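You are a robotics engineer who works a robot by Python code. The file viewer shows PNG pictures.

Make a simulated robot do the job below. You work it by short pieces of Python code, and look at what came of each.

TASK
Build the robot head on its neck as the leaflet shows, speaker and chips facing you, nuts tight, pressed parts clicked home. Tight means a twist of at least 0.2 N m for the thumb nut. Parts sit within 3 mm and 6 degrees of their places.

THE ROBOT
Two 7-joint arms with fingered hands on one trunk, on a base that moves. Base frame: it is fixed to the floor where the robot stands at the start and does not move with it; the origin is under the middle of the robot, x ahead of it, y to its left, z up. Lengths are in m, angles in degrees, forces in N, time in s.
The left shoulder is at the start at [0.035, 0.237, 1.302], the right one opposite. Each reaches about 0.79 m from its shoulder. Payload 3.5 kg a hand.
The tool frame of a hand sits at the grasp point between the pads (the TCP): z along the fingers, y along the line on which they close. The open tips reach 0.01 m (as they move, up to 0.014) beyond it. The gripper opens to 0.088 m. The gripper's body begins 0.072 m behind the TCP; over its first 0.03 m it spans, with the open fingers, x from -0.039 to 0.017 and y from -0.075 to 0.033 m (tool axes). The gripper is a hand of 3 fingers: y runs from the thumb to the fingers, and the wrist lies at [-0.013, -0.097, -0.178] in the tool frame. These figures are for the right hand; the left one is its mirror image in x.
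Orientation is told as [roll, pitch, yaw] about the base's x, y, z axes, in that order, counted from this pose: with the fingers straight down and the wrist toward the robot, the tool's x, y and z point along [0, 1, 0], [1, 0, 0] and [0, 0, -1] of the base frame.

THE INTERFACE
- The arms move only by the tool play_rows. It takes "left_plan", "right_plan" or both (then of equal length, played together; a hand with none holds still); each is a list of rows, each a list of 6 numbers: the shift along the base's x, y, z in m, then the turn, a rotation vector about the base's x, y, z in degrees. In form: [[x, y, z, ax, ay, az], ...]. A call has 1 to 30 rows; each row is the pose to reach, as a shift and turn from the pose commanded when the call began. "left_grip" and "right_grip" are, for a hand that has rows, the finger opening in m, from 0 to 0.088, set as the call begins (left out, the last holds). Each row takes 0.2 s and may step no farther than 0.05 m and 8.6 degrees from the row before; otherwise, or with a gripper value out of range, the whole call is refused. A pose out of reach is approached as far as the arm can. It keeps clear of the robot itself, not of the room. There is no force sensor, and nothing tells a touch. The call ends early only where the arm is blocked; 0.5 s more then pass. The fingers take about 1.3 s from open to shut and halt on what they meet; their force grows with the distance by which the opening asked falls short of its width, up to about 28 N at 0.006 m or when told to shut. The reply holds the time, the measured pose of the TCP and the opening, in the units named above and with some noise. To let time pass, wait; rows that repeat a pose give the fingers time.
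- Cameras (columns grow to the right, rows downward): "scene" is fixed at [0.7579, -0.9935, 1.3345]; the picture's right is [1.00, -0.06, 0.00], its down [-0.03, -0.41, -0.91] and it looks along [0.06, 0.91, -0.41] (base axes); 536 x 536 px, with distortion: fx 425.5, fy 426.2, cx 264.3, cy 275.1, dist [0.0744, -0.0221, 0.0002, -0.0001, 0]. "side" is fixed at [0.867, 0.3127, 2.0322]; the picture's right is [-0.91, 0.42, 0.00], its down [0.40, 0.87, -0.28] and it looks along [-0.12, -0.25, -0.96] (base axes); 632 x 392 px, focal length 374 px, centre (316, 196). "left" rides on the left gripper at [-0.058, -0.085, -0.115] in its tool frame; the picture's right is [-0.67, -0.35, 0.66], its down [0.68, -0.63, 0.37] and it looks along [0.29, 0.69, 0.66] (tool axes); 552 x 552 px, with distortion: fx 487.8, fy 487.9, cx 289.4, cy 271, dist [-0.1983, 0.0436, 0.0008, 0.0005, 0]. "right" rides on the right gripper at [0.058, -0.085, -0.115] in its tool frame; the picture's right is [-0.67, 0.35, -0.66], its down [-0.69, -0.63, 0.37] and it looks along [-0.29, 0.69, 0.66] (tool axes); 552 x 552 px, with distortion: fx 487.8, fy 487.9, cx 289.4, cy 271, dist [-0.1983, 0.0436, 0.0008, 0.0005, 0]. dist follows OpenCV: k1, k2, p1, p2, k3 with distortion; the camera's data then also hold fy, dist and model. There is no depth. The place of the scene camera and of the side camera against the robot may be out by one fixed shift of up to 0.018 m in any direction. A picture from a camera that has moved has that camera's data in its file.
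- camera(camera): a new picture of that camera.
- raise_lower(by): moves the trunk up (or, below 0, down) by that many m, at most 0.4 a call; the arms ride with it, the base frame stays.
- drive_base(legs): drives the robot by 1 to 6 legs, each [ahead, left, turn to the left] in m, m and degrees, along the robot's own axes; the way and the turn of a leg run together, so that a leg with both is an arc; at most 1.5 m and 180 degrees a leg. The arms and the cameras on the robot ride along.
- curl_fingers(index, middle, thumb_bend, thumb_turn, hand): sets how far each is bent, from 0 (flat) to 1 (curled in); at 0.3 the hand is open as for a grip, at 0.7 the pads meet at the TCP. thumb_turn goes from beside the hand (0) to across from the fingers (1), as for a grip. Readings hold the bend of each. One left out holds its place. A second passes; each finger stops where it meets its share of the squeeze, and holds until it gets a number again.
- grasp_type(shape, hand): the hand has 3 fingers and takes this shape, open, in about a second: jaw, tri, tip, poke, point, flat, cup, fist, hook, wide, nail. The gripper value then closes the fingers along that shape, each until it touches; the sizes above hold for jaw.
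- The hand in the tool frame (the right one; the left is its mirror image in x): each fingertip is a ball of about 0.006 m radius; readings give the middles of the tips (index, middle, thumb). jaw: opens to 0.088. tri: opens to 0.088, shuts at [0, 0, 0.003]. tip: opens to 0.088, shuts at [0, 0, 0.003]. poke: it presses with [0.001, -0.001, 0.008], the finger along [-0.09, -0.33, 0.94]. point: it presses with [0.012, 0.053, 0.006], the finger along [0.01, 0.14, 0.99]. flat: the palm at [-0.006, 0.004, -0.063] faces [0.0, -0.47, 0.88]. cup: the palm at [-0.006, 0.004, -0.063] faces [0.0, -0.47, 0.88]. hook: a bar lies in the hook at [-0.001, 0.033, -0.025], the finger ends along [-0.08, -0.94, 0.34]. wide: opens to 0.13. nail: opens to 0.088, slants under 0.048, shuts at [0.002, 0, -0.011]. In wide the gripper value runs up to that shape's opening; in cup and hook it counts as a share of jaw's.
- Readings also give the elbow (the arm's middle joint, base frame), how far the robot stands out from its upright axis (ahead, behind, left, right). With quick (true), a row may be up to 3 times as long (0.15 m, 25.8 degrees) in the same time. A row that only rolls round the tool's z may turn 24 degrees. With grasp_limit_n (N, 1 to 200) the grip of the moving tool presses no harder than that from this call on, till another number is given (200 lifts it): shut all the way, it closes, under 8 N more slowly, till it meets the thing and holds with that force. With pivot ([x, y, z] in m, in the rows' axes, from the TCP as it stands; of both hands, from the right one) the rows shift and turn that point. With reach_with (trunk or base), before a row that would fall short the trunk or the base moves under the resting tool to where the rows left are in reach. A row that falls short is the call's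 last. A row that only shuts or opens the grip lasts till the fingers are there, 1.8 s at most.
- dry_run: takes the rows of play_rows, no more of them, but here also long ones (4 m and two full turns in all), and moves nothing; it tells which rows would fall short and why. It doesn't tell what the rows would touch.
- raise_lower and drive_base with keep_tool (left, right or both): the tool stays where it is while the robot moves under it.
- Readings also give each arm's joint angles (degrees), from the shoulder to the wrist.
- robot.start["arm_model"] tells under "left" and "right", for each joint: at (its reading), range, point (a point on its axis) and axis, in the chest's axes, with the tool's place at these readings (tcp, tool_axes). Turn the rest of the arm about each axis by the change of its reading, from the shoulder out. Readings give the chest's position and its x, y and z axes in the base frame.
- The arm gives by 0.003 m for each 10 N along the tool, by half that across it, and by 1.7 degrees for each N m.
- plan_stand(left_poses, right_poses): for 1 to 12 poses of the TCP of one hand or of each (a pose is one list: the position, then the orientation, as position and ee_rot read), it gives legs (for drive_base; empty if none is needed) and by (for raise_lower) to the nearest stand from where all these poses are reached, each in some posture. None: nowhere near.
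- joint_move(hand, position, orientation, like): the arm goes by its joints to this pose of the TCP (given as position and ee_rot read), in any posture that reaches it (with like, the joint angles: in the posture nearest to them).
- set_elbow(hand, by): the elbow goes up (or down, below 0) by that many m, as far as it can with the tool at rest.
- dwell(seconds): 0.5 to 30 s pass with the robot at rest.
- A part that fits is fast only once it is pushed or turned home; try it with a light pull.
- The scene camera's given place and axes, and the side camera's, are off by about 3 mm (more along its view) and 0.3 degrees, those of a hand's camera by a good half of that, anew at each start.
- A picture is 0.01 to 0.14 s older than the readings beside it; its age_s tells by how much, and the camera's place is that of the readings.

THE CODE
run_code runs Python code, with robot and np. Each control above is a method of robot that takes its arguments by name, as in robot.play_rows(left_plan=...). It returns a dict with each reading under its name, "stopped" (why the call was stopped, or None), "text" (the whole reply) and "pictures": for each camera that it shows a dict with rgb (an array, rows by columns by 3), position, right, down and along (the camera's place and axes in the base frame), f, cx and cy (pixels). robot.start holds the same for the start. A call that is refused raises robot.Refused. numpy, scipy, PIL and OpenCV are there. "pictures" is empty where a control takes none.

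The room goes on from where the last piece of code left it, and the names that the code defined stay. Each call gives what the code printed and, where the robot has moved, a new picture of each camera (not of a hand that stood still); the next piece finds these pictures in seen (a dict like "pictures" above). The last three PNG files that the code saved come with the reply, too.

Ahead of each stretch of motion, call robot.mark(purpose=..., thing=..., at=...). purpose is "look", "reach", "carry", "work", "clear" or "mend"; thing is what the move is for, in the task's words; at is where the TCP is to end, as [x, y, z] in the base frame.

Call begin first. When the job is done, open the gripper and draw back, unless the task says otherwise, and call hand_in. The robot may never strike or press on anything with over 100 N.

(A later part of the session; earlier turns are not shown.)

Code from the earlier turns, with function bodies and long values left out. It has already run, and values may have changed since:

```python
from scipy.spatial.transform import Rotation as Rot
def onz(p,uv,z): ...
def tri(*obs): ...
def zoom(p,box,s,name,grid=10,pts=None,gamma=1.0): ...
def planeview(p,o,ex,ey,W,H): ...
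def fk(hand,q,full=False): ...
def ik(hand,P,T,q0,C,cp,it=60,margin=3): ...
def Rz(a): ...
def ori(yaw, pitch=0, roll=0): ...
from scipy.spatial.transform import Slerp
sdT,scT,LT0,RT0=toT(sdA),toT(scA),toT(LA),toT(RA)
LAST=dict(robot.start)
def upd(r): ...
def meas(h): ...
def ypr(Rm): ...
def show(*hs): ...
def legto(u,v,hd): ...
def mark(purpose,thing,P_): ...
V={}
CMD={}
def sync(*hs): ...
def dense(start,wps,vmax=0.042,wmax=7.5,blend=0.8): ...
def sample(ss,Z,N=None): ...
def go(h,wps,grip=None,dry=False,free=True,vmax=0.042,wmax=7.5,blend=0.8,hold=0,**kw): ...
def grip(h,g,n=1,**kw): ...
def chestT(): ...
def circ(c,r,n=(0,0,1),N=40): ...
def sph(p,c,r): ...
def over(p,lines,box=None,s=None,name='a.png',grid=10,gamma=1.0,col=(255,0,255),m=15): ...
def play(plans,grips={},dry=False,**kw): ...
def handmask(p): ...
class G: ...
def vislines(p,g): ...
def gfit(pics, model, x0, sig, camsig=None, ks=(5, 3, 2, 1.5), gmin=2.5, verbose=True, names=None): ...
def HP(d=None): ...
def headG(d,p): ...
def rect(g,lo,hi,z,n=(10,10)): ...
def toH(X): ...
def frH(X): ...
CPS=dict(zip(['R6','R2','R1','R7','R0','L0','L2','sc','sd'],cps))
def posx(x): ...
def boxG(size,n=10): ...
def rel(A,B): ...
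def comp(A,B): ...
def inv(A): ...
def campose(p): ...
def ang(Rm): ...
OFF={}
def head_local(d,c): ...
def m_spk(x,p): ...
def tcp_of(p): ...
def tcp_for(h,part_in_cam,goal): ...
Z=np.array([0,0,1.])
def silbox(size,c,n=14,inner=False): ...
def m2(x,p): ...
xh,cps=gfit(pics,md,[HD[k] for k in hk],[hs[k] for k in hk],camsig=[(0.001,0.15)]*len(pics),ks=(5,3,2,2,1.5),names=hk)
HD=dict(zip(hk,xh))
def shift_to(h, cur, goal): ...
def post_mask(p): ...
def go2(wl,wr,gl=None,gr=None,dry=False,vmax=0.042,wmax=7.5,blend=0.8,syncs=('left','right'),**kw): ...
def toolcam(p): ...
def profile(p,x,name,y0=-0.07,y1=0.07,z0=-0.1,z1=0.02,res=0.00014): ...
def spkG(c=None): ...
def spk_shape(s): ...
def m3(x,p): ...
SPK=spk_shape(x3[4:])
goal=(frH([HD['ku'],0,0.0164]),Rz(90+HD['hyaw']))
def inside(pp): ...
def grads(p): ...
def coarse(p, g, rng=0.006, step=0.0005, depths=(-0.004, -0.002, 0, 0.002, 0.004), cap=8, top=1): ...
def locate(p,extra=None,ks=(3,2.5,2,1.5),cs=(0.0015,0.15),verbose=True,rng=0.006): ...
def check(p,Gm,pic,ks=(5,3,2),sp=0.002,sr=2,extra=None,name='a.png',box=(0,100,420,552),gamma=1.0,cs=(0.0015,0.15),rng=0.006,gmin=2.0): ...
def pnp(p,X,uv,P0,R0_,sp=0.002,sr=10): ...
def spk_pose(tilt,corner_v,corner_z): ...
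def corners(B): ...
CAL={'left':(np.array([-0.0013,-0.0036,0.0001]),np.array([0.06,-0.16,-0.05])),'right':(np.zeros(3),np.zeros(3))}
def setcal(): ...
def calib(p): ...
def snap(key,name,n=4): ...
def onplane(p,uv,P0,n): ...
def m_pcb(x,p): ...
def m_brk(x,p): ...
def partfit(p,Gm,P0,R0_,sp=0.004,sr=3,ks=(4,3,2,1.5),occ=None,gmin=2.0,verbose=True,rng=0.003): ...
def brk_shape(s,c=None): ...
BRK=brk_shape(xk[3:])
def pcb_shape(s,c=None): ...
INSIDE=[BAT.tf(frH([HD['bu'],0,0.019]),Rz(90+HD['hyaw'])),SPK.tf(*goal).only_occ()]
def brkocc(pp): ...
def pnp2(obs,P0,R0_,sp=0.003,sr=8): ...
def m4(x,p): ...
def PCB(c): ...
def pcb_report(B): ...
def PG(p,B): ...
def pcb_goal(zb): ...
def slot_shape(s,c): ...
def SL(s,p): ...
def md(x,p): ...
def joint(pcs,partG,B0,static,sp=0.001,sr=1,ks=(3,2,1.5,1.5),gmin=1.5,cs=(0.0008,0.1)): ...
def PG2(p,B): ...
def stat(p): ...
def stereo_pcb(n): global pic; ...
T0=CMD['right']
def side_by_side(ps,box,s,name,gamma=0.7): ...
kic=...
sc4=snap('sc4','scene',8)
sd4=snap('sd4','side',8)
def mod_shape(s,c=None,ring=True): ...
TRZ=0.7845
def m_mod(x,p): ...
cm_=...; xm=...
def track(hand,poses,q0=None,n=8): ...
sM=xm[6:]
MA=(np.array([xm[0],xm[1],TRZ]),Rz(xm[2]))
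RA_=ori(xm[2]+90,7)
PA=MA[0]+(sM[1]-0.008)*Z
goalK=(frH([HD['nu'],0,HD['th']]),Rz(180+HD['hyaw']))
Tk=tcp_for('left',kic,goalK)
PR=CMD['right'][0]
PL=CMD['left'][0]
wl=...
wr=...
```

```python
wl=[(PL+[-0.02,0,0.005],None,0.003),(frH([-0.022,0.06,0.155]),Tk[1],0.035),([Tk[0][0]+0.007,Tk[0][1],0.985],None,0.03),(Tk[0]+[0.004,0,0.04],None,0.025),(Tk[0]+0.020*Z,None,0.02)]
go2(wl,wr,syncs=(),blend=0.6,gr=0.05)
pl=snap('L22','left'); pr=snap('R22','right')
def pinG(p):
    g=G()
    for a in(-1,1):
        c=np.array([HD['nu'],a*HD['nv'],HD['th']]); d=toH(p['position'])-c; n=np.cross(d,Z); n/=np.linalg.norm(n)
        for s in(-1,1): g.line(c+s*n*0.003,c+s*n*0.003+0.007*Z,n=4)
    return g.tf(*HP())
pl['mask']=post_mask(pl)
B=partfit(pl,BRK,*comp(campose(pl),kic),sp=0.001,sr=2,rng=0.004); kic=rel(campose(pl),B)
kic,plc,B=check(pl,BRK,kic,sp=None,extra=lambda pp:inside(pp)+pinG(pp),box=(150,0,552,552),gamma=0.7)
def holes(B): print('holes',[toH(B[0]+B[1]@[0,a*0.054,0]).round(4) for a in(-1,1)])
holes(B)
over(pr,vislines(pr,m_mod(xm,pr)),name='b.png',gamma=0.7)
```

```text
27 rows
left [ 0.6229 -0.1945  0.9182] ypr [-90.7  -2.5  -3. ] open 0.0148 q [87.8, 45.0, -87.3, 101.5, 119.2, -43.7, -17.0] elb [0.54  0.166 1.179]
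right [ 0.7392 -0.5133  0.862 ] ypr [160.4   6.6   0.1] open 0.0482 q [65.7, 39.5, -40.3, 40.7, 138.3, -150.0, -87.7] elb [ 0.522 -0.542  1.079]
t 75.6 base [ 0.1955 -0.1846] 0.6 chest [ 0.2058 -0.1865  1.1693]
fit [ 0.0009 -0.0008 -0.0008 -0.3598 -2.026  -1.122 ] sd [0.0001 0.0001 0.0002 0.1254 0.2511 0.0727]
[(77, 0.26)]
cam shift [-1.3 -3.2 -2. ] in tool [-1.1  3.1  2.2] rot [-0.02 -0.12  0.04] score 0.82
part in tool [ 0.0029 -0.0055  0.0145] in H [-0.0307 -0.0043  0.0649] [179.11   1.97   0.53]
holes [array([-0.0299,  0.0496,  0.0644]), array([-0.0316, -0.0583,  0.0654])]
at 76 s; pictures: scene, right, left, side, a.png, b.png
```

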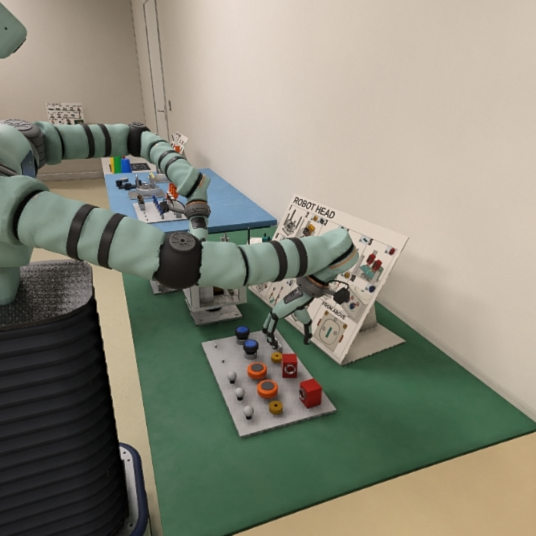

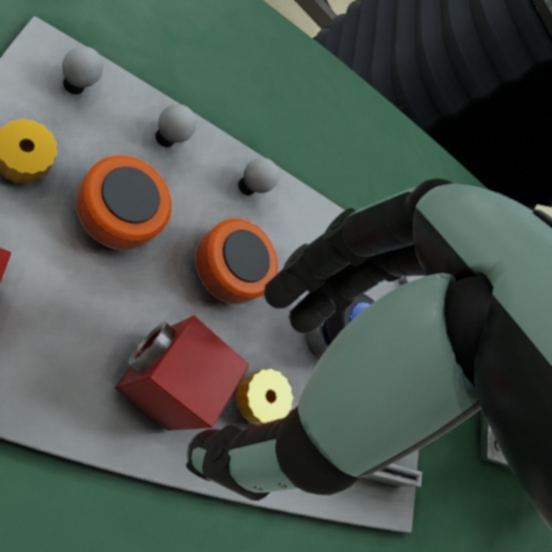

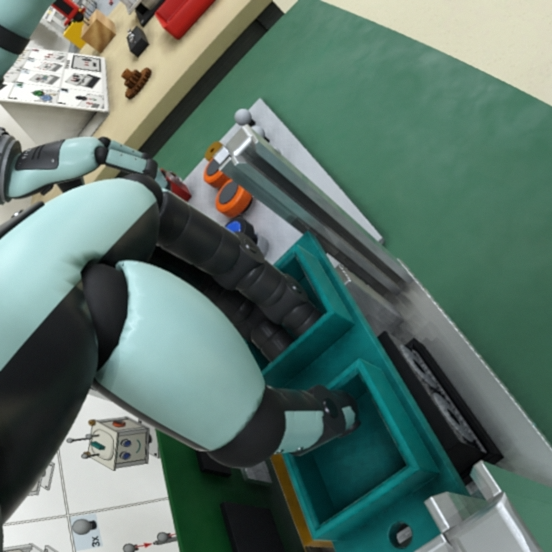

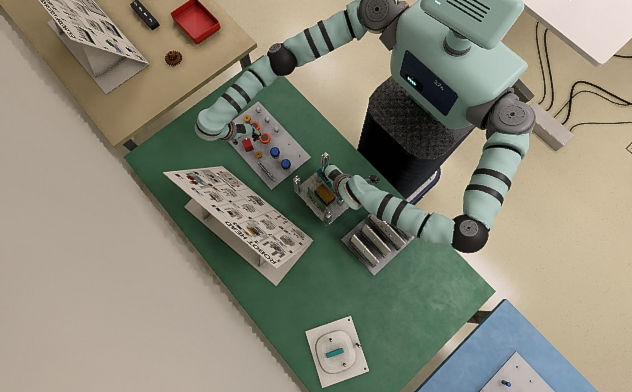

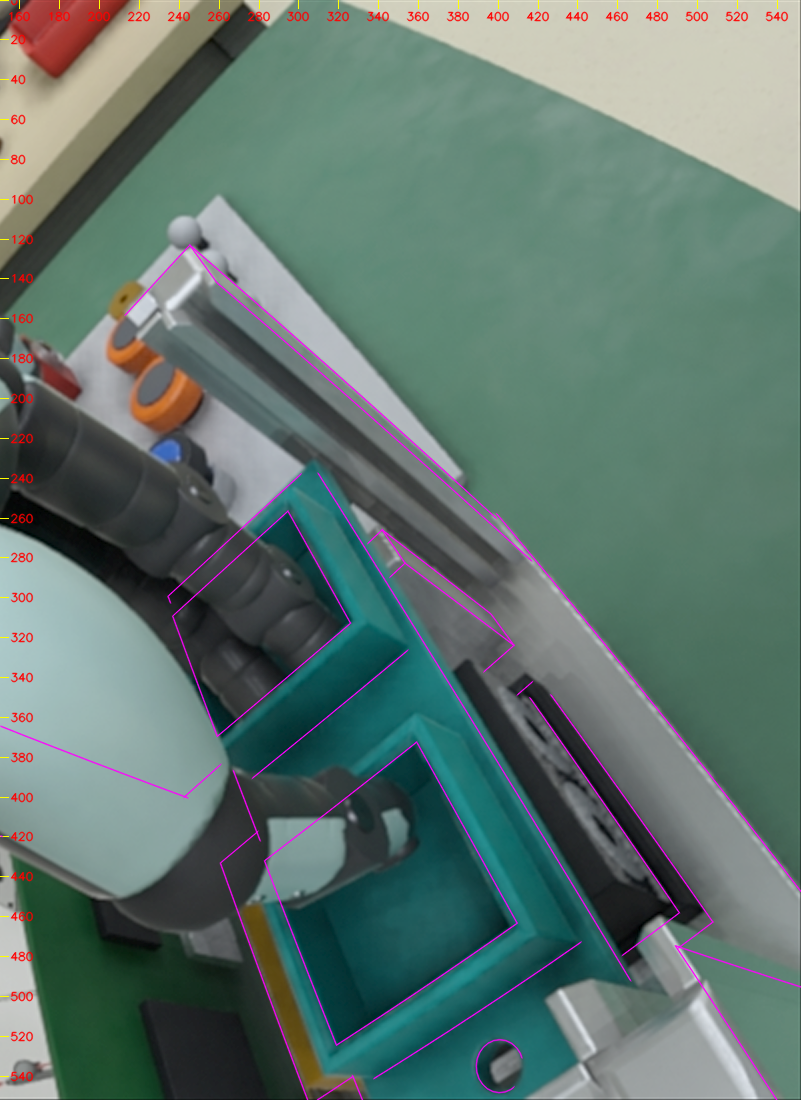

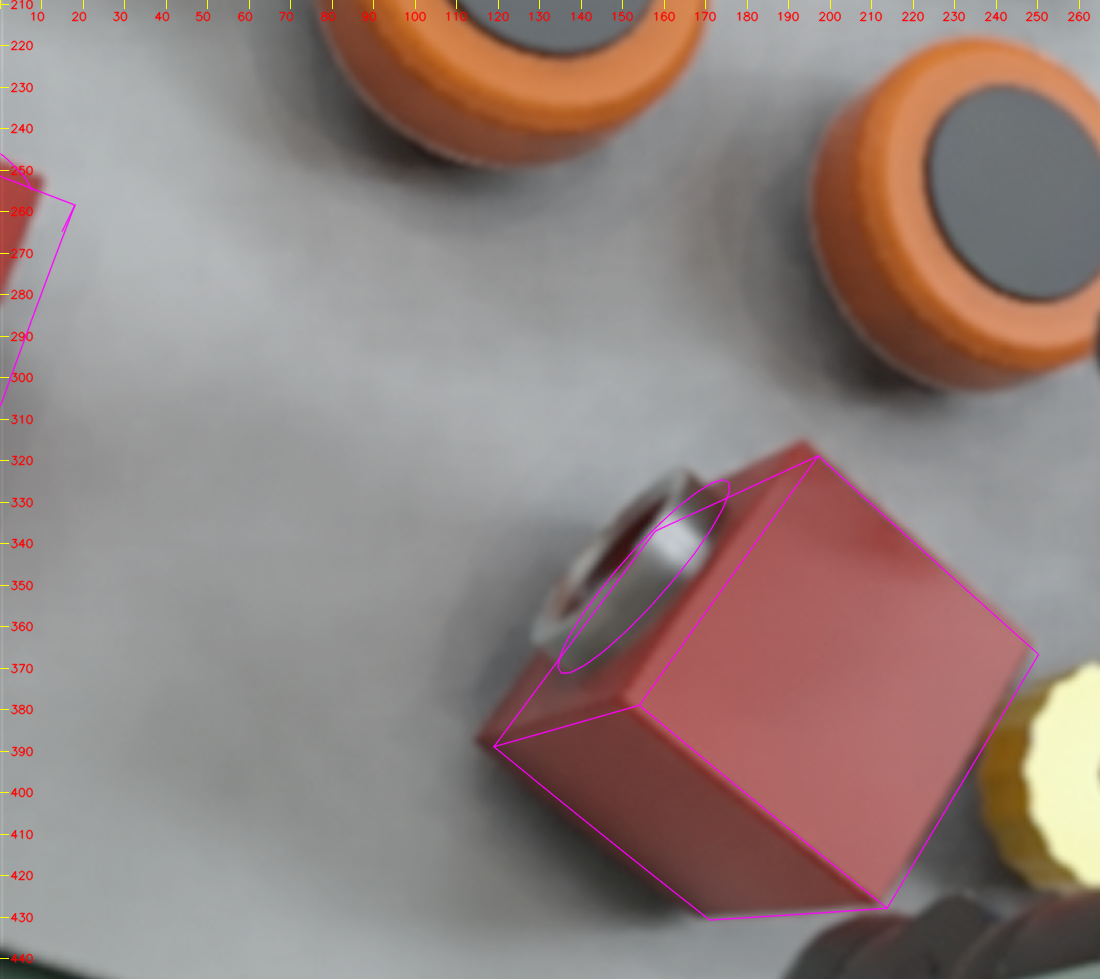

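```python
import inspect
show()
for k,c in (('L23','left'),('S23','scene'),('D23','side')):
    snap(k,c)
from PIL import Image
Image.fromarray(V['L23']['rgb']).resize((1104,1104),Image.LANCZOS).save('a.png')
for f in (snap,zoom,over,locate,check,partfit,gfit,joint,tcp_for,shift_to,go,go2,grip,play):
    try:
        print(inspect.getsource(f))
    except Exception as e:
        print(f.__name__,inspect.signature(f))
```

```text
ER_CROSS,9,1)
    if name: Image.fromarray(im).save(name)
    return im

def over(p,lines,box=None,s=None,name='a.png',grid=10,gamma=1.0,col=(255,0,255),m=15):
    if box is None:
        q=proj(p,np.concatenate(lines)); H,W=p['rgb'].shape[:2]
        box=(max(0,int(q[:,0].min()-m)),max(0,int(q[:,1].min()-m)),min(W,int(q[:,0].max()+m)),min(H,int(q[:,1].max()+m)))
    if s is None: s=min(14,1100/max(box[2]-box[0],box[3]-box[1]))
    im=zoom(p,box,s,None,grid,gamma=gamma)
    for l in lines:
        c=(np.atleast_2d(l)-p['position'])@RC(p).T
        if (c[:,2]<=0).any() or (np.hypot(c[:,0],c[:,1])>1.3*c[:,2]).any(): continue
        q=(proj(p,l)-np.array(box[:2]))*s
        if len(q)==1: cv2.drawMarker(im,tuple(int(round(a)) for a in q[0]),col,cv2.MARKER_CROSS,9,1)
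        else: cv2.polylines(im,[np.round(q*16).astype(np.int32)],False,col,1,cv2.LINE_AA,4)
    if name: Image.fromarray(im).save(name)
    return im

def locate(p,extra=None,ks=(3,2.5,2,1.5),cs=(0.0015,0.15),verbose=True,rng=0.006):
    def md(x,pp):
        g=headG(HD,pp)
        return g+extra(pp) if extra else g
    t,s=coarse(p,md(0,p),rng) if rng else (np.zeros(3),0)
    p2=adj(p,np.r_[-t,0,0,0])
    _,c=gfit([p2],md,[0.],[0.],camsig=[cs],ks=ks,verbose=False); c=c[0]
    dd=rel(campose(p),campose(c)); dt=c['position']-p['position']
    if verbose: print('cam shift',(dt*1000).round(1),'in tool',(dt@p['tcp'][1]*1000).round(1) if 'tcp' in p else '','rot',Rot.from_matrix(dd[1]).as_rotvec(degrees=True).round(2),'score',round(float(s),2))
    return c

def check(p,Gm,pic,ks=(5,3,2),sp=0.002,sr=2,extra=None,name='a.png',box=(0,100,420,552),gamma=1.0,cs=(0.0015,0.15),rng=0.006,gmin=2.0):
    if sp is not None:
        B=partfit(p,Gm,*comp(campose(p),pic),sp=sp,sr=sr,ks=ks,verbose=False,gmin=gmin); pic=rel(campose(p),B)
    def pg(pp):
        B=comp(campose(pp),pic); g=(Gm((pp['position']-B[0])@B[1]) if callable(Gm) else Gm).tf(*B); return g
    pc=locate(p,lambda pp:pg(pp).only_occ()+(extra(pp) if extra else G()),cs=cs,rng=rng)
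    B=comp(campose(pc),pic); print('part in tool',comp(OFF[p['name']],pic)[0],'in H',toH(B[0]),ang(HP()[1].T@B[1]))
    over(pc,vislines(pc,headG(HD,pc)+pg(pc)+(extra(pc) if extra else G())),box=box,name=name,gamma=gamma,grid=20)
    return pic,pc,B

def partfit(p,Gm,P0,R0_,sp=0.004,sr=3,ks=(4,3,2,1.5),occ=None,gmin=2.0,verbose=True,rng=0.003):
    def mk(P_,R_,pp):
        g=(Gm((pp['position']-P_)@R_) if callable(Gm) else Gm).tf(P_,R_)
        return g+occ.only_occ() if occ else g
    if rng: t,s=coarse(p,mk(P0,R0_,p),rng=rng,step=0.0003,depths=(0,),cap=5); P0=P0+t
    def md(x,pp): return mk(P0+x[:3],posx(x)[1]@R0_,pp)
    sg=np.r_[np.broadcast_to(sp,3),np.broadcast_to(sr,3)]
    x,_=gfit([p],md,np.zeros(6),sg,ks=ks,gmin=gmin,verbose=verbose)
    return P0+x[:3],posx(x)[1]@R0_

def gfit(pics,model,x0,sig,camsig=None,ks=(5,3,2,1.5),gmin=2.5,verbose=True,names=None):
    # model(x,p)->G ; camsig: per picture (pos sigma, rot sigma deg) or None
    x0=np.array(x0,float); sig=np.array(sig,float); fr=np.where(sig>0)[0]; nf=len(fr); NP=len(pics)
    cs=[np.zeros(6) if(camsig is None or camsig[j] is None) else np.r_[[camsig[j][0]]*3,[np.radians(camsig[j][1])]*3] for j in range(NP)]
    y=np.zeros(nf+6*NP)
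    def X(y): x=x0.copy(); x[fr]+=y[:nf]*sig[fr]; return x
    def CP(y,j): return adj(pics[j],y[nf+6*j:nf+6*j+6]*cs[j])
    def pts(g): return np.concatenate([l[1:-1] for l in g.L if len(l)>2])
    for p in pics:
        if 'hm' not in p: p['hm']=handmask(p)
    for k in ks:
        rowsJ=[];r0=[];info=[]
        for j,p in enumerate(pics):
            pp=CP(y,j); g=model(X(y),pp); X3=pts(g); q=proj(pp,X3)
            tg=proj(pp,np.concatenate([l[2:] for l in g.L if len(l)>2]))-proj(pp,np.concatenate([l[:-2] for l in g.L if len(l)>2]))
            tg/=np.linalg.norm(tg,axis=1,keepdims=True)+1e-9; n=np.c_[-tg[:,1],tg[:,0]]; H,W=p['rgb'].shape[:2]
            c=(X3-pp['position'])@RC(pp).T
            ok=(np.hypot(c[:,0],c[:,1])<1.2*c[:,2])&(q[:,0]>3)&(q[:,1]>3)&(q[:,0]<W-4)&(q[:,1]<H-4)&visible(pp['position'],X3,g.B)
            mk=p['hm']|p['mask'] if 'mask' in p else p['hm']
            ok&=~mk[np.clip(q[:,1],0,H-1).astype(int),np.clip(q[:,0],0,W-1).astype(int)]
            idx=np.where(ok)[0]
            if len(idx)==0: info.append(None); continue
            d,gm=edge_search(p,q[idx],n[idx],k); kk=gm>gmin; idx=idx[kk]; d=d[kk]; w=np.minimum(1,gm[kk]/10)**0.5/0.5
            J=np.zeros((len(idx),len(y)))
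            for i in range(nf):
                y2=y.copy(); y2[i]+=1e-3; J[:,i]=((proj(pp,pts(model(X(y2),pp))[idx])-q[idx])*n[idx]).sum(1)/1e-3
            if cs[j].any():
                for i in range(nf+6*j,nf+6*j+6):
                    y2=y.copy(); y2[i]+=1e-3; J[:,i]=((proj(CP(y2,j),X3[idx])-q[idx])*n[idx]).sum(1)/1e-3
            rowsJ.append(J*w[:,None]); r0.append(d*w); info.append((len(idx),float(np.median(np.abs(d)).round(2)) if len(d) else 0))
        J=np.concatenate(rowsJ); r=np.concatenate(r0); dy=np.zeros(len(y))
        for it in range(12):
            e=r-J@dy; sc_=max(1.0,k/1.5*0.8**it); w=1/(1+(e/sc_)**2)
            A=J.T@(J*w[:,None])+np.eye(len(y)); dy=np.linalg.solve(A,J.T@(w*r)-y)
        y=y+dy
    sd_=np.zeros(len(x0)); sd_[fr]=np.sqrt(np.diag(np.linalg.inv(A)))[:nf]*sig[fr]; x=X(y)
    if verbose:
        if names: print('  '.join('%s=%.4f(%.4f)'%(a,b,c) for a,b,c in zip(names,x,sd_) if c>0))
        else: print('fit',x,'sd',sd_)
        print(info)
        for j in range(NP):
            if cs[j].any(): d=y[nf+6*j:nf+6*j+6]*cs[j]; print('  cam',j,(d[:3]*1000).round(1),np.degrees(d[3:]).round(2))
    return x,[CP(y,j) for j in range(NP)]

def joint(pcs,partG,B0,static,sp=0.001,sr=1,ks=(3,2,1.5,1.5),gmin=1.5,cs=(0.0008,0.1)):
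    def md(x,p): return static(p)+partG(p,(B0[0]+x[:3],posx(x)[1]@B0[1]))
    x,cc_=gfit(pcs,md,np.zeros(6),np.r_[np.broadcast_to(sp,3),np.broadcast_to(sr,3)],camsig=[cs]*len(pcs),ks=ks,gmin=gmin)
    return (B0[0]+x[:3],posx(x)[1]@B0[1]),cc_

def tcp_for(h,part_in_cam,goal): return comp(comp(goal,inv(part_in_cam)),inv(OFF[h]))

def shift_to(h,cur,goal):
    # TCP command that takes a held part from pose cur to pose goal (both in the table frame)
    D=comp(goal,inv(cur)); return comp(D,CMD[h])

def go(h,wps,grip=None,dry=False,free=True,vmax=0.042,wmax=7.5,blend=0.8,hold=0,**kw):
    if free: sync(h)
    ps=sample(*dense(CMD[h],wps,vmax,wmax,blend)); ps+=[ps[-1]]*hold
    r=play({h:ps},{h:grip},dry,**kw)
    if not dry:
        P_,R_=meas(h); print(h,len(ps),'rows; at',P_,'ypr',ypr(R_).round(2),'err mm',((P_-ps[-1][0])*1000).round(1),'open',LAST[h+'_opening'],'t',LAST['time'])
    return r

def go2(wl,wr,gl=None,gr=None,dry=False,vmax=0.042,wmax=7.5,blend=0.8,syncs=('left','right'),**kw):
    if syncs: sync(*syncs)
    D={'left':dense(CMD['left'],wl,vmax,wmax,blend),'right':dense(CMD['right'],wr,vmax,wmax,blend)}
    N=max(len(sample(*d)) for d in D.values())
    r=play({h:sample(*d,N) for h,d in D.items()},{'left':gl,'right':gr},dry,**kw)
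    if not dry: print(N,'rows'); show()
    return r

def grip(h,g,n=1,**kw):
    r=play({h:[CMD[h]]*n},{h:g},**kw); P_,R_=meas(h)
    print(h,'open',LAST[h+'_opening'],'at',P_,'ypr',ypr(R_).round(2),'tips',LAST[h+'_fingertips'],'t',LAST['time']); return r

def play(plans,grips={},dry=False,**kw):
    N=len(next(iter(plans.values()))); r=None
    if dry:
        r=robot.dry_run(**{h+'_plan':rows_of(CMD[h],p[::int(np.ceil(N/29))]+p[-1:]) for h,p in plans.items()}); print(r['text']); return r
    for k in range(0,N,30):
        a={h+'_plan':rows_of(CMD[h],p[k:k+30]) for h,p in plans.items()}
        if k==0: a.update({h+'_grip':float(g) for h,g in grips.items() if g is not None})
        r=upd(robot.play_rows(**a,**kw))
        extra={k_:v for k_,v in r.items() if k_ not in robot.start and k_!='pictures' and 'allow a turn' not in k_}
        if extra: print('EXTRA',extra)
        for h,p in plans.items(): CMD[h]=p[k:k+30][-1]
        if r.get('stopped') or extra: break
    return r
at 76 s; pictures: a.png
```

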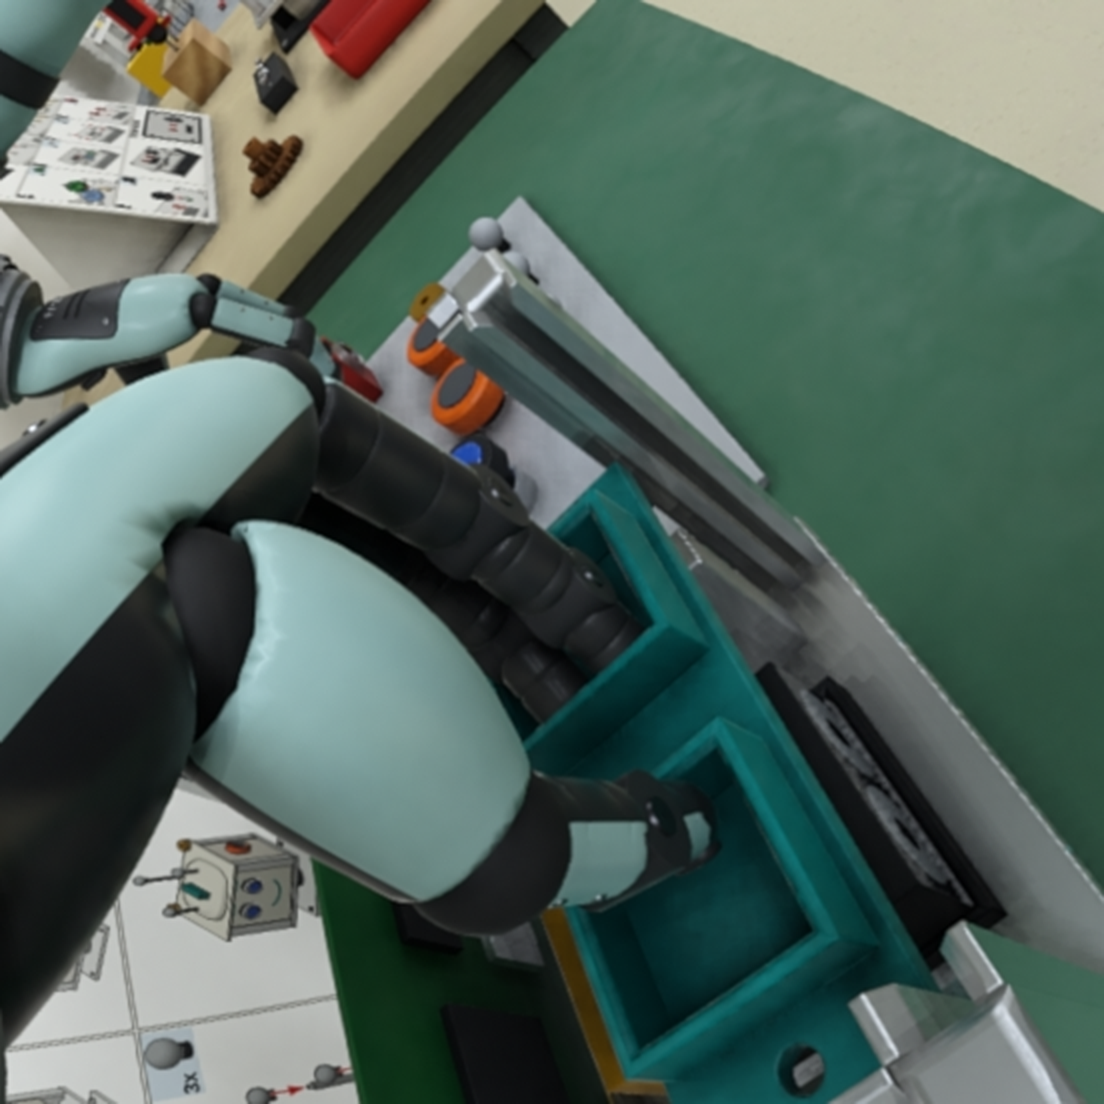

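```python
show()
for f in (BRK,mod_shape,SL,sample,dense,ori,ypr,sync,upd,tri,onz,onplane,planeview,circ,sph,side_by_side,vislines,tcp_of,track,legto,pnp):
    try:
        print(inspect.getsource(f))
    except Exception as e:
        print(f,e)
print(OFF,CAL)
```

```text
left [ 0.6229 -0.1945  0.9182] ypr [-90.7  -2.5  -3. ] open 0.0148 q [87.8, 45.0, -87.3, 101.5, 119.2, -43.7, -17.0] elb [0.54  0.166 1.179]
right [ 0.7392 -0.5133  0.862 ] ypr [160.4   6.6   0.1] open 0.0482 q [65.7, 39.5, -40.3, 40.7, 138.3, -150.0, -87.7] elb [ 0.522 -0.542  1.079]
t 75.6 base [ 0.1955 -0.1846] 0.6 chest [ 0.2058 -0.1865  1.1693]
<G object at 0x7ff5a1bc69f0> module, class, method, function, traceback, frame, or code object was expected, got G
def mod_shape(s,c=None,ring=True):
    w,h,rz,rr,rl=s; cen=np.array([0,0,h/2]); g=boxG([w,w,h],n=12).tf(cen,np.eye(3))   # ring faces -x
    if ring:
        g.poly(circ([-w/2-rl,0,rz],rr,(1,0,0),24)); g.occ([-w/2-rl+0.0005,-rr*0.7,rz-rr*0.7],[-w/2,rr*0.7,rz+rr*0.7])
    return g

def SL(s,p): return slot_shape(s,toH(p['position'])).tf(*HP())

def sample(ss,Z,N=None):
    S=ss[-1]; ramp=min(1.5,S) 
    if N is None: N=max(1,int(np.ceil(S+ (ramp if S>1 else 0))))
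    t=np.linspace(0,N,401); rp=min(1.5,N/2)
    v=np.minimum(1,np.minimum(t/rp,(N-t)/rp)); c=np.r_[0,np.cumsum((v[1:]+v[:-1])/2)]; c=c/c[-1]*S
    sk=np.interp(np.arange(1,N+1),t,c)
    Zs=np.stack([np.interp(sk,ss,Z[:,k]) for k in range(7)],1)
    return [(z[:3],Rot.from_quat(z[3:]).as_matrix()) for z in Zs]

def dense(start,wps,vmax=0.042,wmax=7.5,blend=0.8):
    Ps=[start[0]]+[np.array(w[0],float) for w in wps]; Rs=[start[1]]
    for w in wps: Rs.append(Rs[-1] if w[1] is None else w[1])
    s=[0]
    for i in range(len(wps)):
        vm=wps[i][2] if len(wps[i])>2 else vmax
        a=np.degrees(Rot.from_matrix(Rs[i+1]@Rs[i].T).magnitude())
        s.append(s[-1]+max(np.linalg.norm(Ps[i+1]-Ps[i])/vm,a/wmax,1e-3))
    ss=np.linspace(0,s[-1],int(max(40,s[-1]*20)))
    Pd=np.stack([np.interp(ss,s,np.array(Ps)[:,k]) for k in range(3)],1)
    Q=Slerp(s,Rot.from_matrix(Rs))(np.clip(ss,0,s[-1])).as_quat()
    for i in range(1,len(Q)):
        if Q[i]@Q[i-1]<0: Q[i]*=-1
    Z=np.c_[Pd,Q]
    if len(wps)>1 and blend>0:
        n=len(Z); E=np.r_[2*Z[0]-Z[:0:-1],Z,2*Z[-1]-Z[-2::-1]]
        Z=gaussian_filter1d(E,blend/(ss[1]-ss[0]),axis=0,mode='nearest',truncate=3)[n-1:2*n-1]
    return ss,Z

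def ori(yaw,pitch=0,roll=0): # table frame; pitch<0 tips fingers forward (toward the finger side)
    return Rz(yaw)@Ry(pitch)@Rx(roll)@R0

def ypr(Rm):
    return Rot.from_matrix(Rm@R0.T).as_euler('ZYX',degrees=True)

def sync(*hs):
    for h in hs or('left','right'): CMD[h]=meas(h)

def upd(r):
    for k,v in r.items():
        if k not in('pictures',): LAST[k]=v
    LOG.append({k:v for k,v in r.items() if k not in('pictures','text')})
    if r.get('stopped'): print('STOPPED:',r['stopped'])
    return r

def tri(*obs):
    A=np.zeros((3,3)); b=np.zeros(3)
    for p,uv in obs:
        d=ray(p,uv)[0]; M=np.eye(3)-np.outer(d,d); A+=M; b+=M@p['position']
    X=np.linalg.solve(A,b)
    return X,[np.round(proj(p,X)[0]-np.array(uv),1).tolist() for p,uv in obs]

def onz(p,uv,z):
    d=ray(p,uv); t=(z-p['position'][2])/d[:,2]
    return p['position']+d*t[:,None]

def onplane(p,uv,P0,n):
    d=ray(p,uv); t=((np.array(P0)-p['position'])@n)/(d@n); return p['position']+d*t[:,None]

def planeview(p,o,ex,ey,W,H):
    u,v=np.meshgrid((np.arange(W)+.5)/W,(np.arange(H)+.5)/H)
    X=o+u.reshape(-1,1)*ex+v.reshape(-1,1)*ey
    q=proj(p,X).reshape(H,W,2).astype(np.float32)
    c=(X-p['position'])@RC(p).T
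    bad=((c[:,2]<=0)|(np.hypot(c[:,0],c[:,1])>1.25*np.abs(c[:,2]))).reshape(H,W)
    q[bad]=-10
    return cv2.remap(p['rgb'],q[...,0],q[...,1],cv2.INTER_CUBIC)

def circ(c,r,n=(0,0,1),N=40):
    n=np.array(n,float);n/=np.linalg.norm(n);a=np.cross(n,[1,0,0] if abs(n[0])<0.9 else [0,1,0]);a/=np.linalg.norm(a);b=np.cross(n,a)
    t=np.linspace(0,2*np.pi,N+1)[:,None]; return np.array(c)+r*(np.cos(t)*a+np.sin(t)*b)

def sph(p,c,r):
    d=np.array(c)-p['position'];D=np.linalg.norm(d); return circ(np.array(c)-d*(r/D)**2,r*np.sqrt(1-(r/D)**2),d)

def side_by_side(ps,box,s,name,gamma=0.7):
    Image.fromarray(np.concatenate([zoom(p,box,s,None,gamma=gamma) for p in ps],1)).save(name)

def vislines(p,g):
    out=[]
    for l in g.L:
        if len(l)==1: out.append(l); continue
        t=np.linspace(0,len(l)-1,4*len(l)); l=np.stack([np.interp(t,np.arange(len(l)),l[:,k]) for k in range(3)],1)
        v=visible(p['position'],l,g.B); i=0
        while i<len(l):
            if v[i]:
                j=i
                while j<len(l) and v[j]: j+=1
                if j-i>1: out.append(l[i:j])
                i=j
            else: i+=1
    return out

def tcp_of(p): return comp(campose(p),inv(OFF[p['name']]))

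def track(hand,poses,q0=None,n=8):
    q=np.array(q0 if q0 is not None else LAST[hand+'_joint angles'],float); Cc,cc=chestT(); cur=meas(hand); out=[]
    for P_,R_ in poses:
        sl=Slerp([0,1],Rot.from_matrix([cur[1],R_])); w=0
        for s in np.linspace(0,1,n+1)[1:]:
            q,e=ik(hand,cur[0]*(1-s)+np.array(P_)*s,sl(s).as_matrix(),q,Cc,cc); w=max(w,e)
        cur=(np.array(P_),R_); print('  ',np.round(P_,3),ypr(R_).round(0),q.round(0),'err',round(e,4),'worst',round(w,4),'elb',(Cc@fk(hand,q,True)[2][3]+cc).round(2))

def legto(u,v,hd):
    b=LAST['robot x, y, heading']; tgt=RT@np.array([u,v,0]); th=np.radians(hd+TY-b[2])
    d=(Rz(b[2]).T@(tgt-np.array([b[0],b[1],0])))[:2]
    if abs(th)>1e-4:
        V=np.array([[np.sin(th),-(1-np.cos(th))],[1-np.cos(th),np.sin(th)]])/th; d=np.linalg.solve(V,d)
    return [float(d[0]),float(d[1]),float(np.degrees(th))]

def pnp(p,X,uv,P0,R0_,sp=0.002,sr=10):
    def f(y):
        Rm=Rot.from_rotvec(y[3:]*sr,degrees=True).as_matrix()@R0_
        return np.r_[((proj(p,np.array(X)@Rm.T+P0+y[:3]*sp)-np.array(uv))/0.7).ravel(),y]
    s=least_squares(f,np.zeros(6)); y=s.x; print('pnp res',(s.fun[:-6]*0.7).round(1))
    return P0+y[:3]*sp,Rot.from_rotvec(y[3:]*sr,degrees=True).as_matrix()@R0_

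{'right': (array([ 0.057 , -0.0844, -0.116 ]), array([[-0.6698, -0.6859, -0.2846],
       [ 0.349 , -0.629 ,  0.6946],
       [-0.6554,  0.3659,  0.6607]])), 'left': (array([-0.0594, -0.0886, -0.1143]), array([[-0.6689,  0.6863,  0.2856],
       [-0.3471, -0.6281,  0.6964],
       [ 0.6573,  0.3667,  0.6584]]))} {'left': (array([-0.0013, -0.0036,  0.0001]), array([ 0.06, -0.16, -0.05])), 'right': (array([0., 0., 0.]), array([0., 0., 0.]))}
at 76 s; pictures: none, as the robot has not moved
```

```python
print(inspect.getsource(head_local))
p=V['L23']
print(type(SPK),type(PCB),type(PG),len(INSIDE),[ (len(a.L),len(a.B)) for a in INSIDE])
B=comp(campose(p),kic); print('bracket by raw cam',toH(B[0]),ang(HP()[1].T@B[1]))
g=headG(HD,p)+inside(p)+BRK.tf(*B)+pinG(p)+SPK.tf(*goal) if not callable(SPK) else headG(HD,p)+inside(p)+BRK.tf(*B)+pinG(p)
over(p,vislines(p,g),box=(190,100,552,552),name='a.png',gamma=0.7,grid=20)
zoom(p,(360,440,552,552),6,'b.png',gamma=0.7)
zoom(V['S23'],(150,150,330,300),6,'c.png',gamma=0.8);
```

```text
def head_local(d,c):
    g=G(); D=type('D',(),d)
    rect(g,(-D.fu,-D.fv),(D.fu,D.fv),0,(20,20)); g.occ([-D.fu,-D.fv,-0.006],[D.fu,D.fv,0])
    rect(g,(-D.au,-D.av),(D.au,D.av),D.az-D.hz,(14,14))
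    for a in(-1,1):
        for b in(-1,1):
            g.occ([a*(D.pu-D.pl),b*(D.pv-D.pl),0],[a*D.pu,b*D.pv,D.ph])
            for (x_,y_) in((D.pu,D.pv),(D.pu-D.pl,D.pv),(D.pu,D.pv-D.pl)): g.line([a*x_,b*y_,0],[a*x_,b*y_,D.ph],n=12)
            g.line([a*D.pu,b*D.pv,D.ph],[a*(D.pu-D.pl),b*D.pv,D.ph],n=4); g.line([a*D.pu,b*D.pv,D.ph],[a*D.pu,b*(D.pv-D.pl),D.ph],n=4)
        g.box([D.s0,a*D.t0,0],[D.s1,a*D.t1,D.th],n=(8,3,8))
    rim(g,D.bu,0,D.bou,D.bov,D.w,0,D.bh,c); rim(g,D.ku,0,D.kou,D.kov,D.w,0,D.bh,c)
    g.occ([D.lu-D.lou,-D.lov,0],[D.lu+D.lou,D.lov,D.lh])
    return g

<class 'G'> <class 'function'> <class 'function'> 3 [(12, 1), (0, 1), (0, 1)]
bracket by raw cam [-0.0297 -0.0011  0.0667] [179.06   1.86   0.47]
at 76 s; pictures: a.png, b.png, c.png
```

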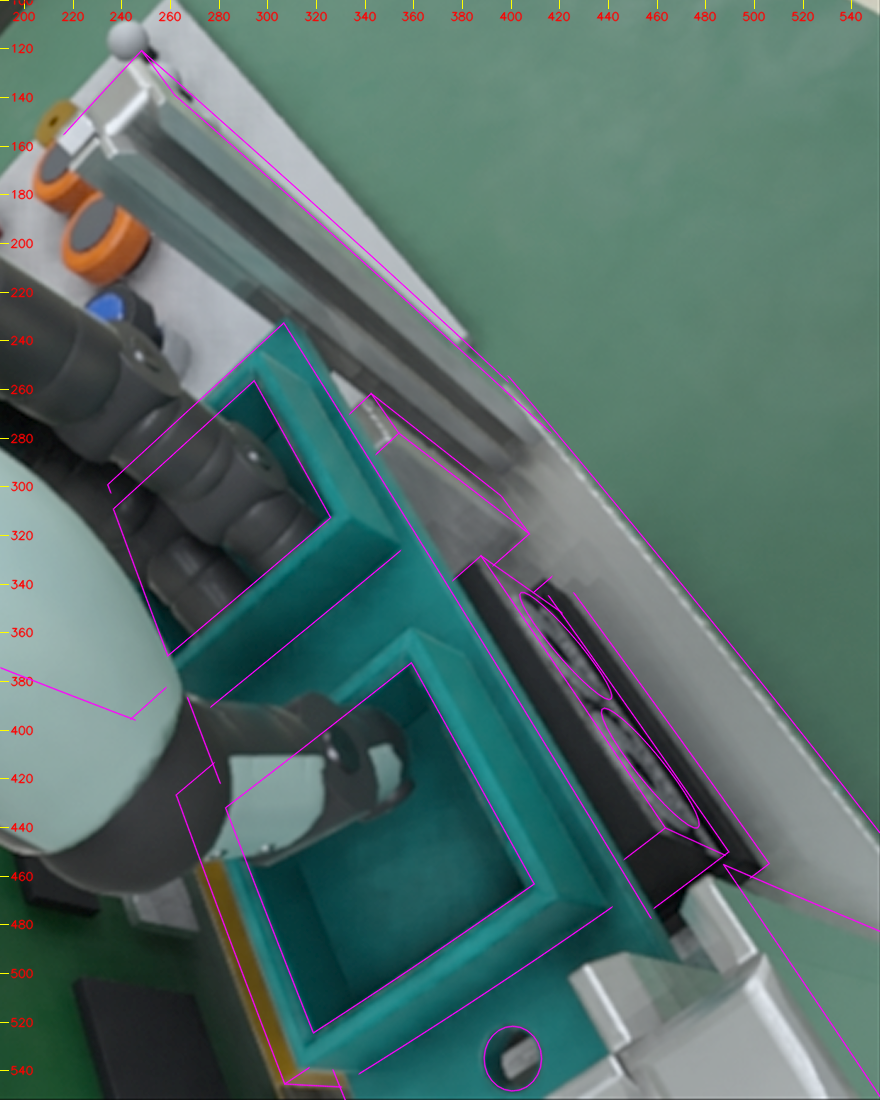

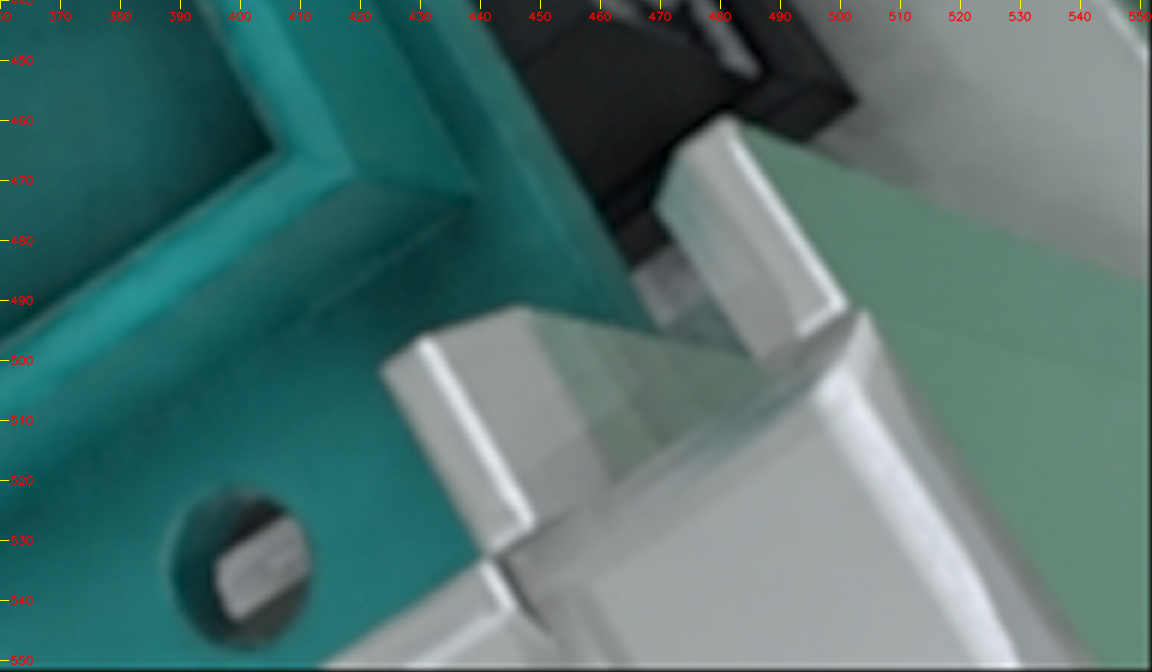

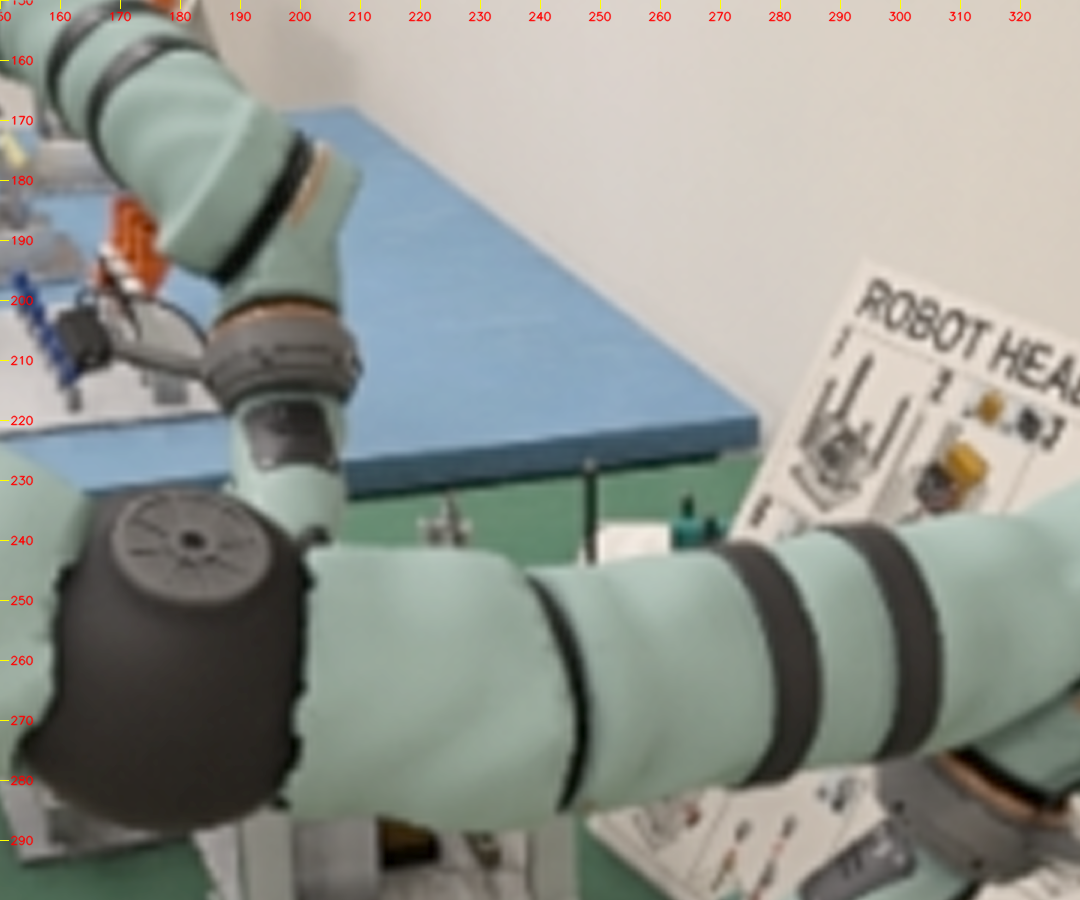

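```python
p=V['L23']
print('cam in H',toH(p['position']))
pts={'rib1 top end':(481.5,459),'rib1 top root':(501,490),'rib1 cham end':(473,465),'rib1 cham low end':(469.5,474),'rib2 top end':(431,496),'rib2 top root':(449,527),'rib2 back end':(423.5,502),'rib2 back root':(442,533),'rib2 cham low end':(447,491),'blk corner':(504,492),'blk top corner':(499,505),'rib3 root':(441,533.5),'rib3 top root':(446,541)}
for k,uv in pts.items(): print(k,toH(onz(p,[uv],HD['hz']+0.114)[0]).round(4), toH(onz(p,[uv],HD['hz']+0.110)[0]).round(4))
zoom(p,(200,110,300,210),10,'a.png',gamma=0.8)
zoom(p,(300,230,440,350),8,'b.png',gamma=0.7)
zoom(p,(370,320,520,500),6,'c.png',gamma=0.5);
```

```text
cam in H [-0.0839  0.0889  0.1945]
rib1 top end [-0.0672  0.0632  0.114 ] [-0.0664  0.0619  0.11  ]
rib1 top root [-0.067   0.0691  0.114 ] [-0.0662  0.0681  0.11  ]
rib1 cham end [-0.0655  0.0631  0.114 ] [-0.0646  0.0618  0.11  ]
rib1 cham low end [-0.0642  0.064   0.114 ] [-0.0632  0.0627  0.11  ]
rib2 top end [-0.0565  0.0631  0.114 ] [-0.0552  0.0619  0.11  ]
rib2 top root [-0.0566  0.0691  0.114 ] [-0.0552  0.0681  0.11  ]
rib2 back end [-0.0548  0.0632  0.114 ] [-0.0534  0.062   0.11  ]
rib2 back root [-0.055   0.0693  0.114 ] [-0.0536  0.0683  0.11  ]
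rib2 cham low end [-0.0594  0.064   0.114 ] [-0.0582  0.0628  0.11  ]
blk corner [-0.0673  0.0696  0.114 ] [-0.0664  0.0686  0.11  ]
blk top corner [-0.0655  0.0708  0.114 ] [-0.0646  0.0699  0.11  ]
rib3 root [-0.0548  0.0693  0.114 ] [-0.0534  0.0683  0.11  ]
rib3 top root [-0.0549  0.0707  0.114 ] [-0.0535  0.0698  0.11  ]
at 76 s; pictures: a.png, b.png, c.png
```

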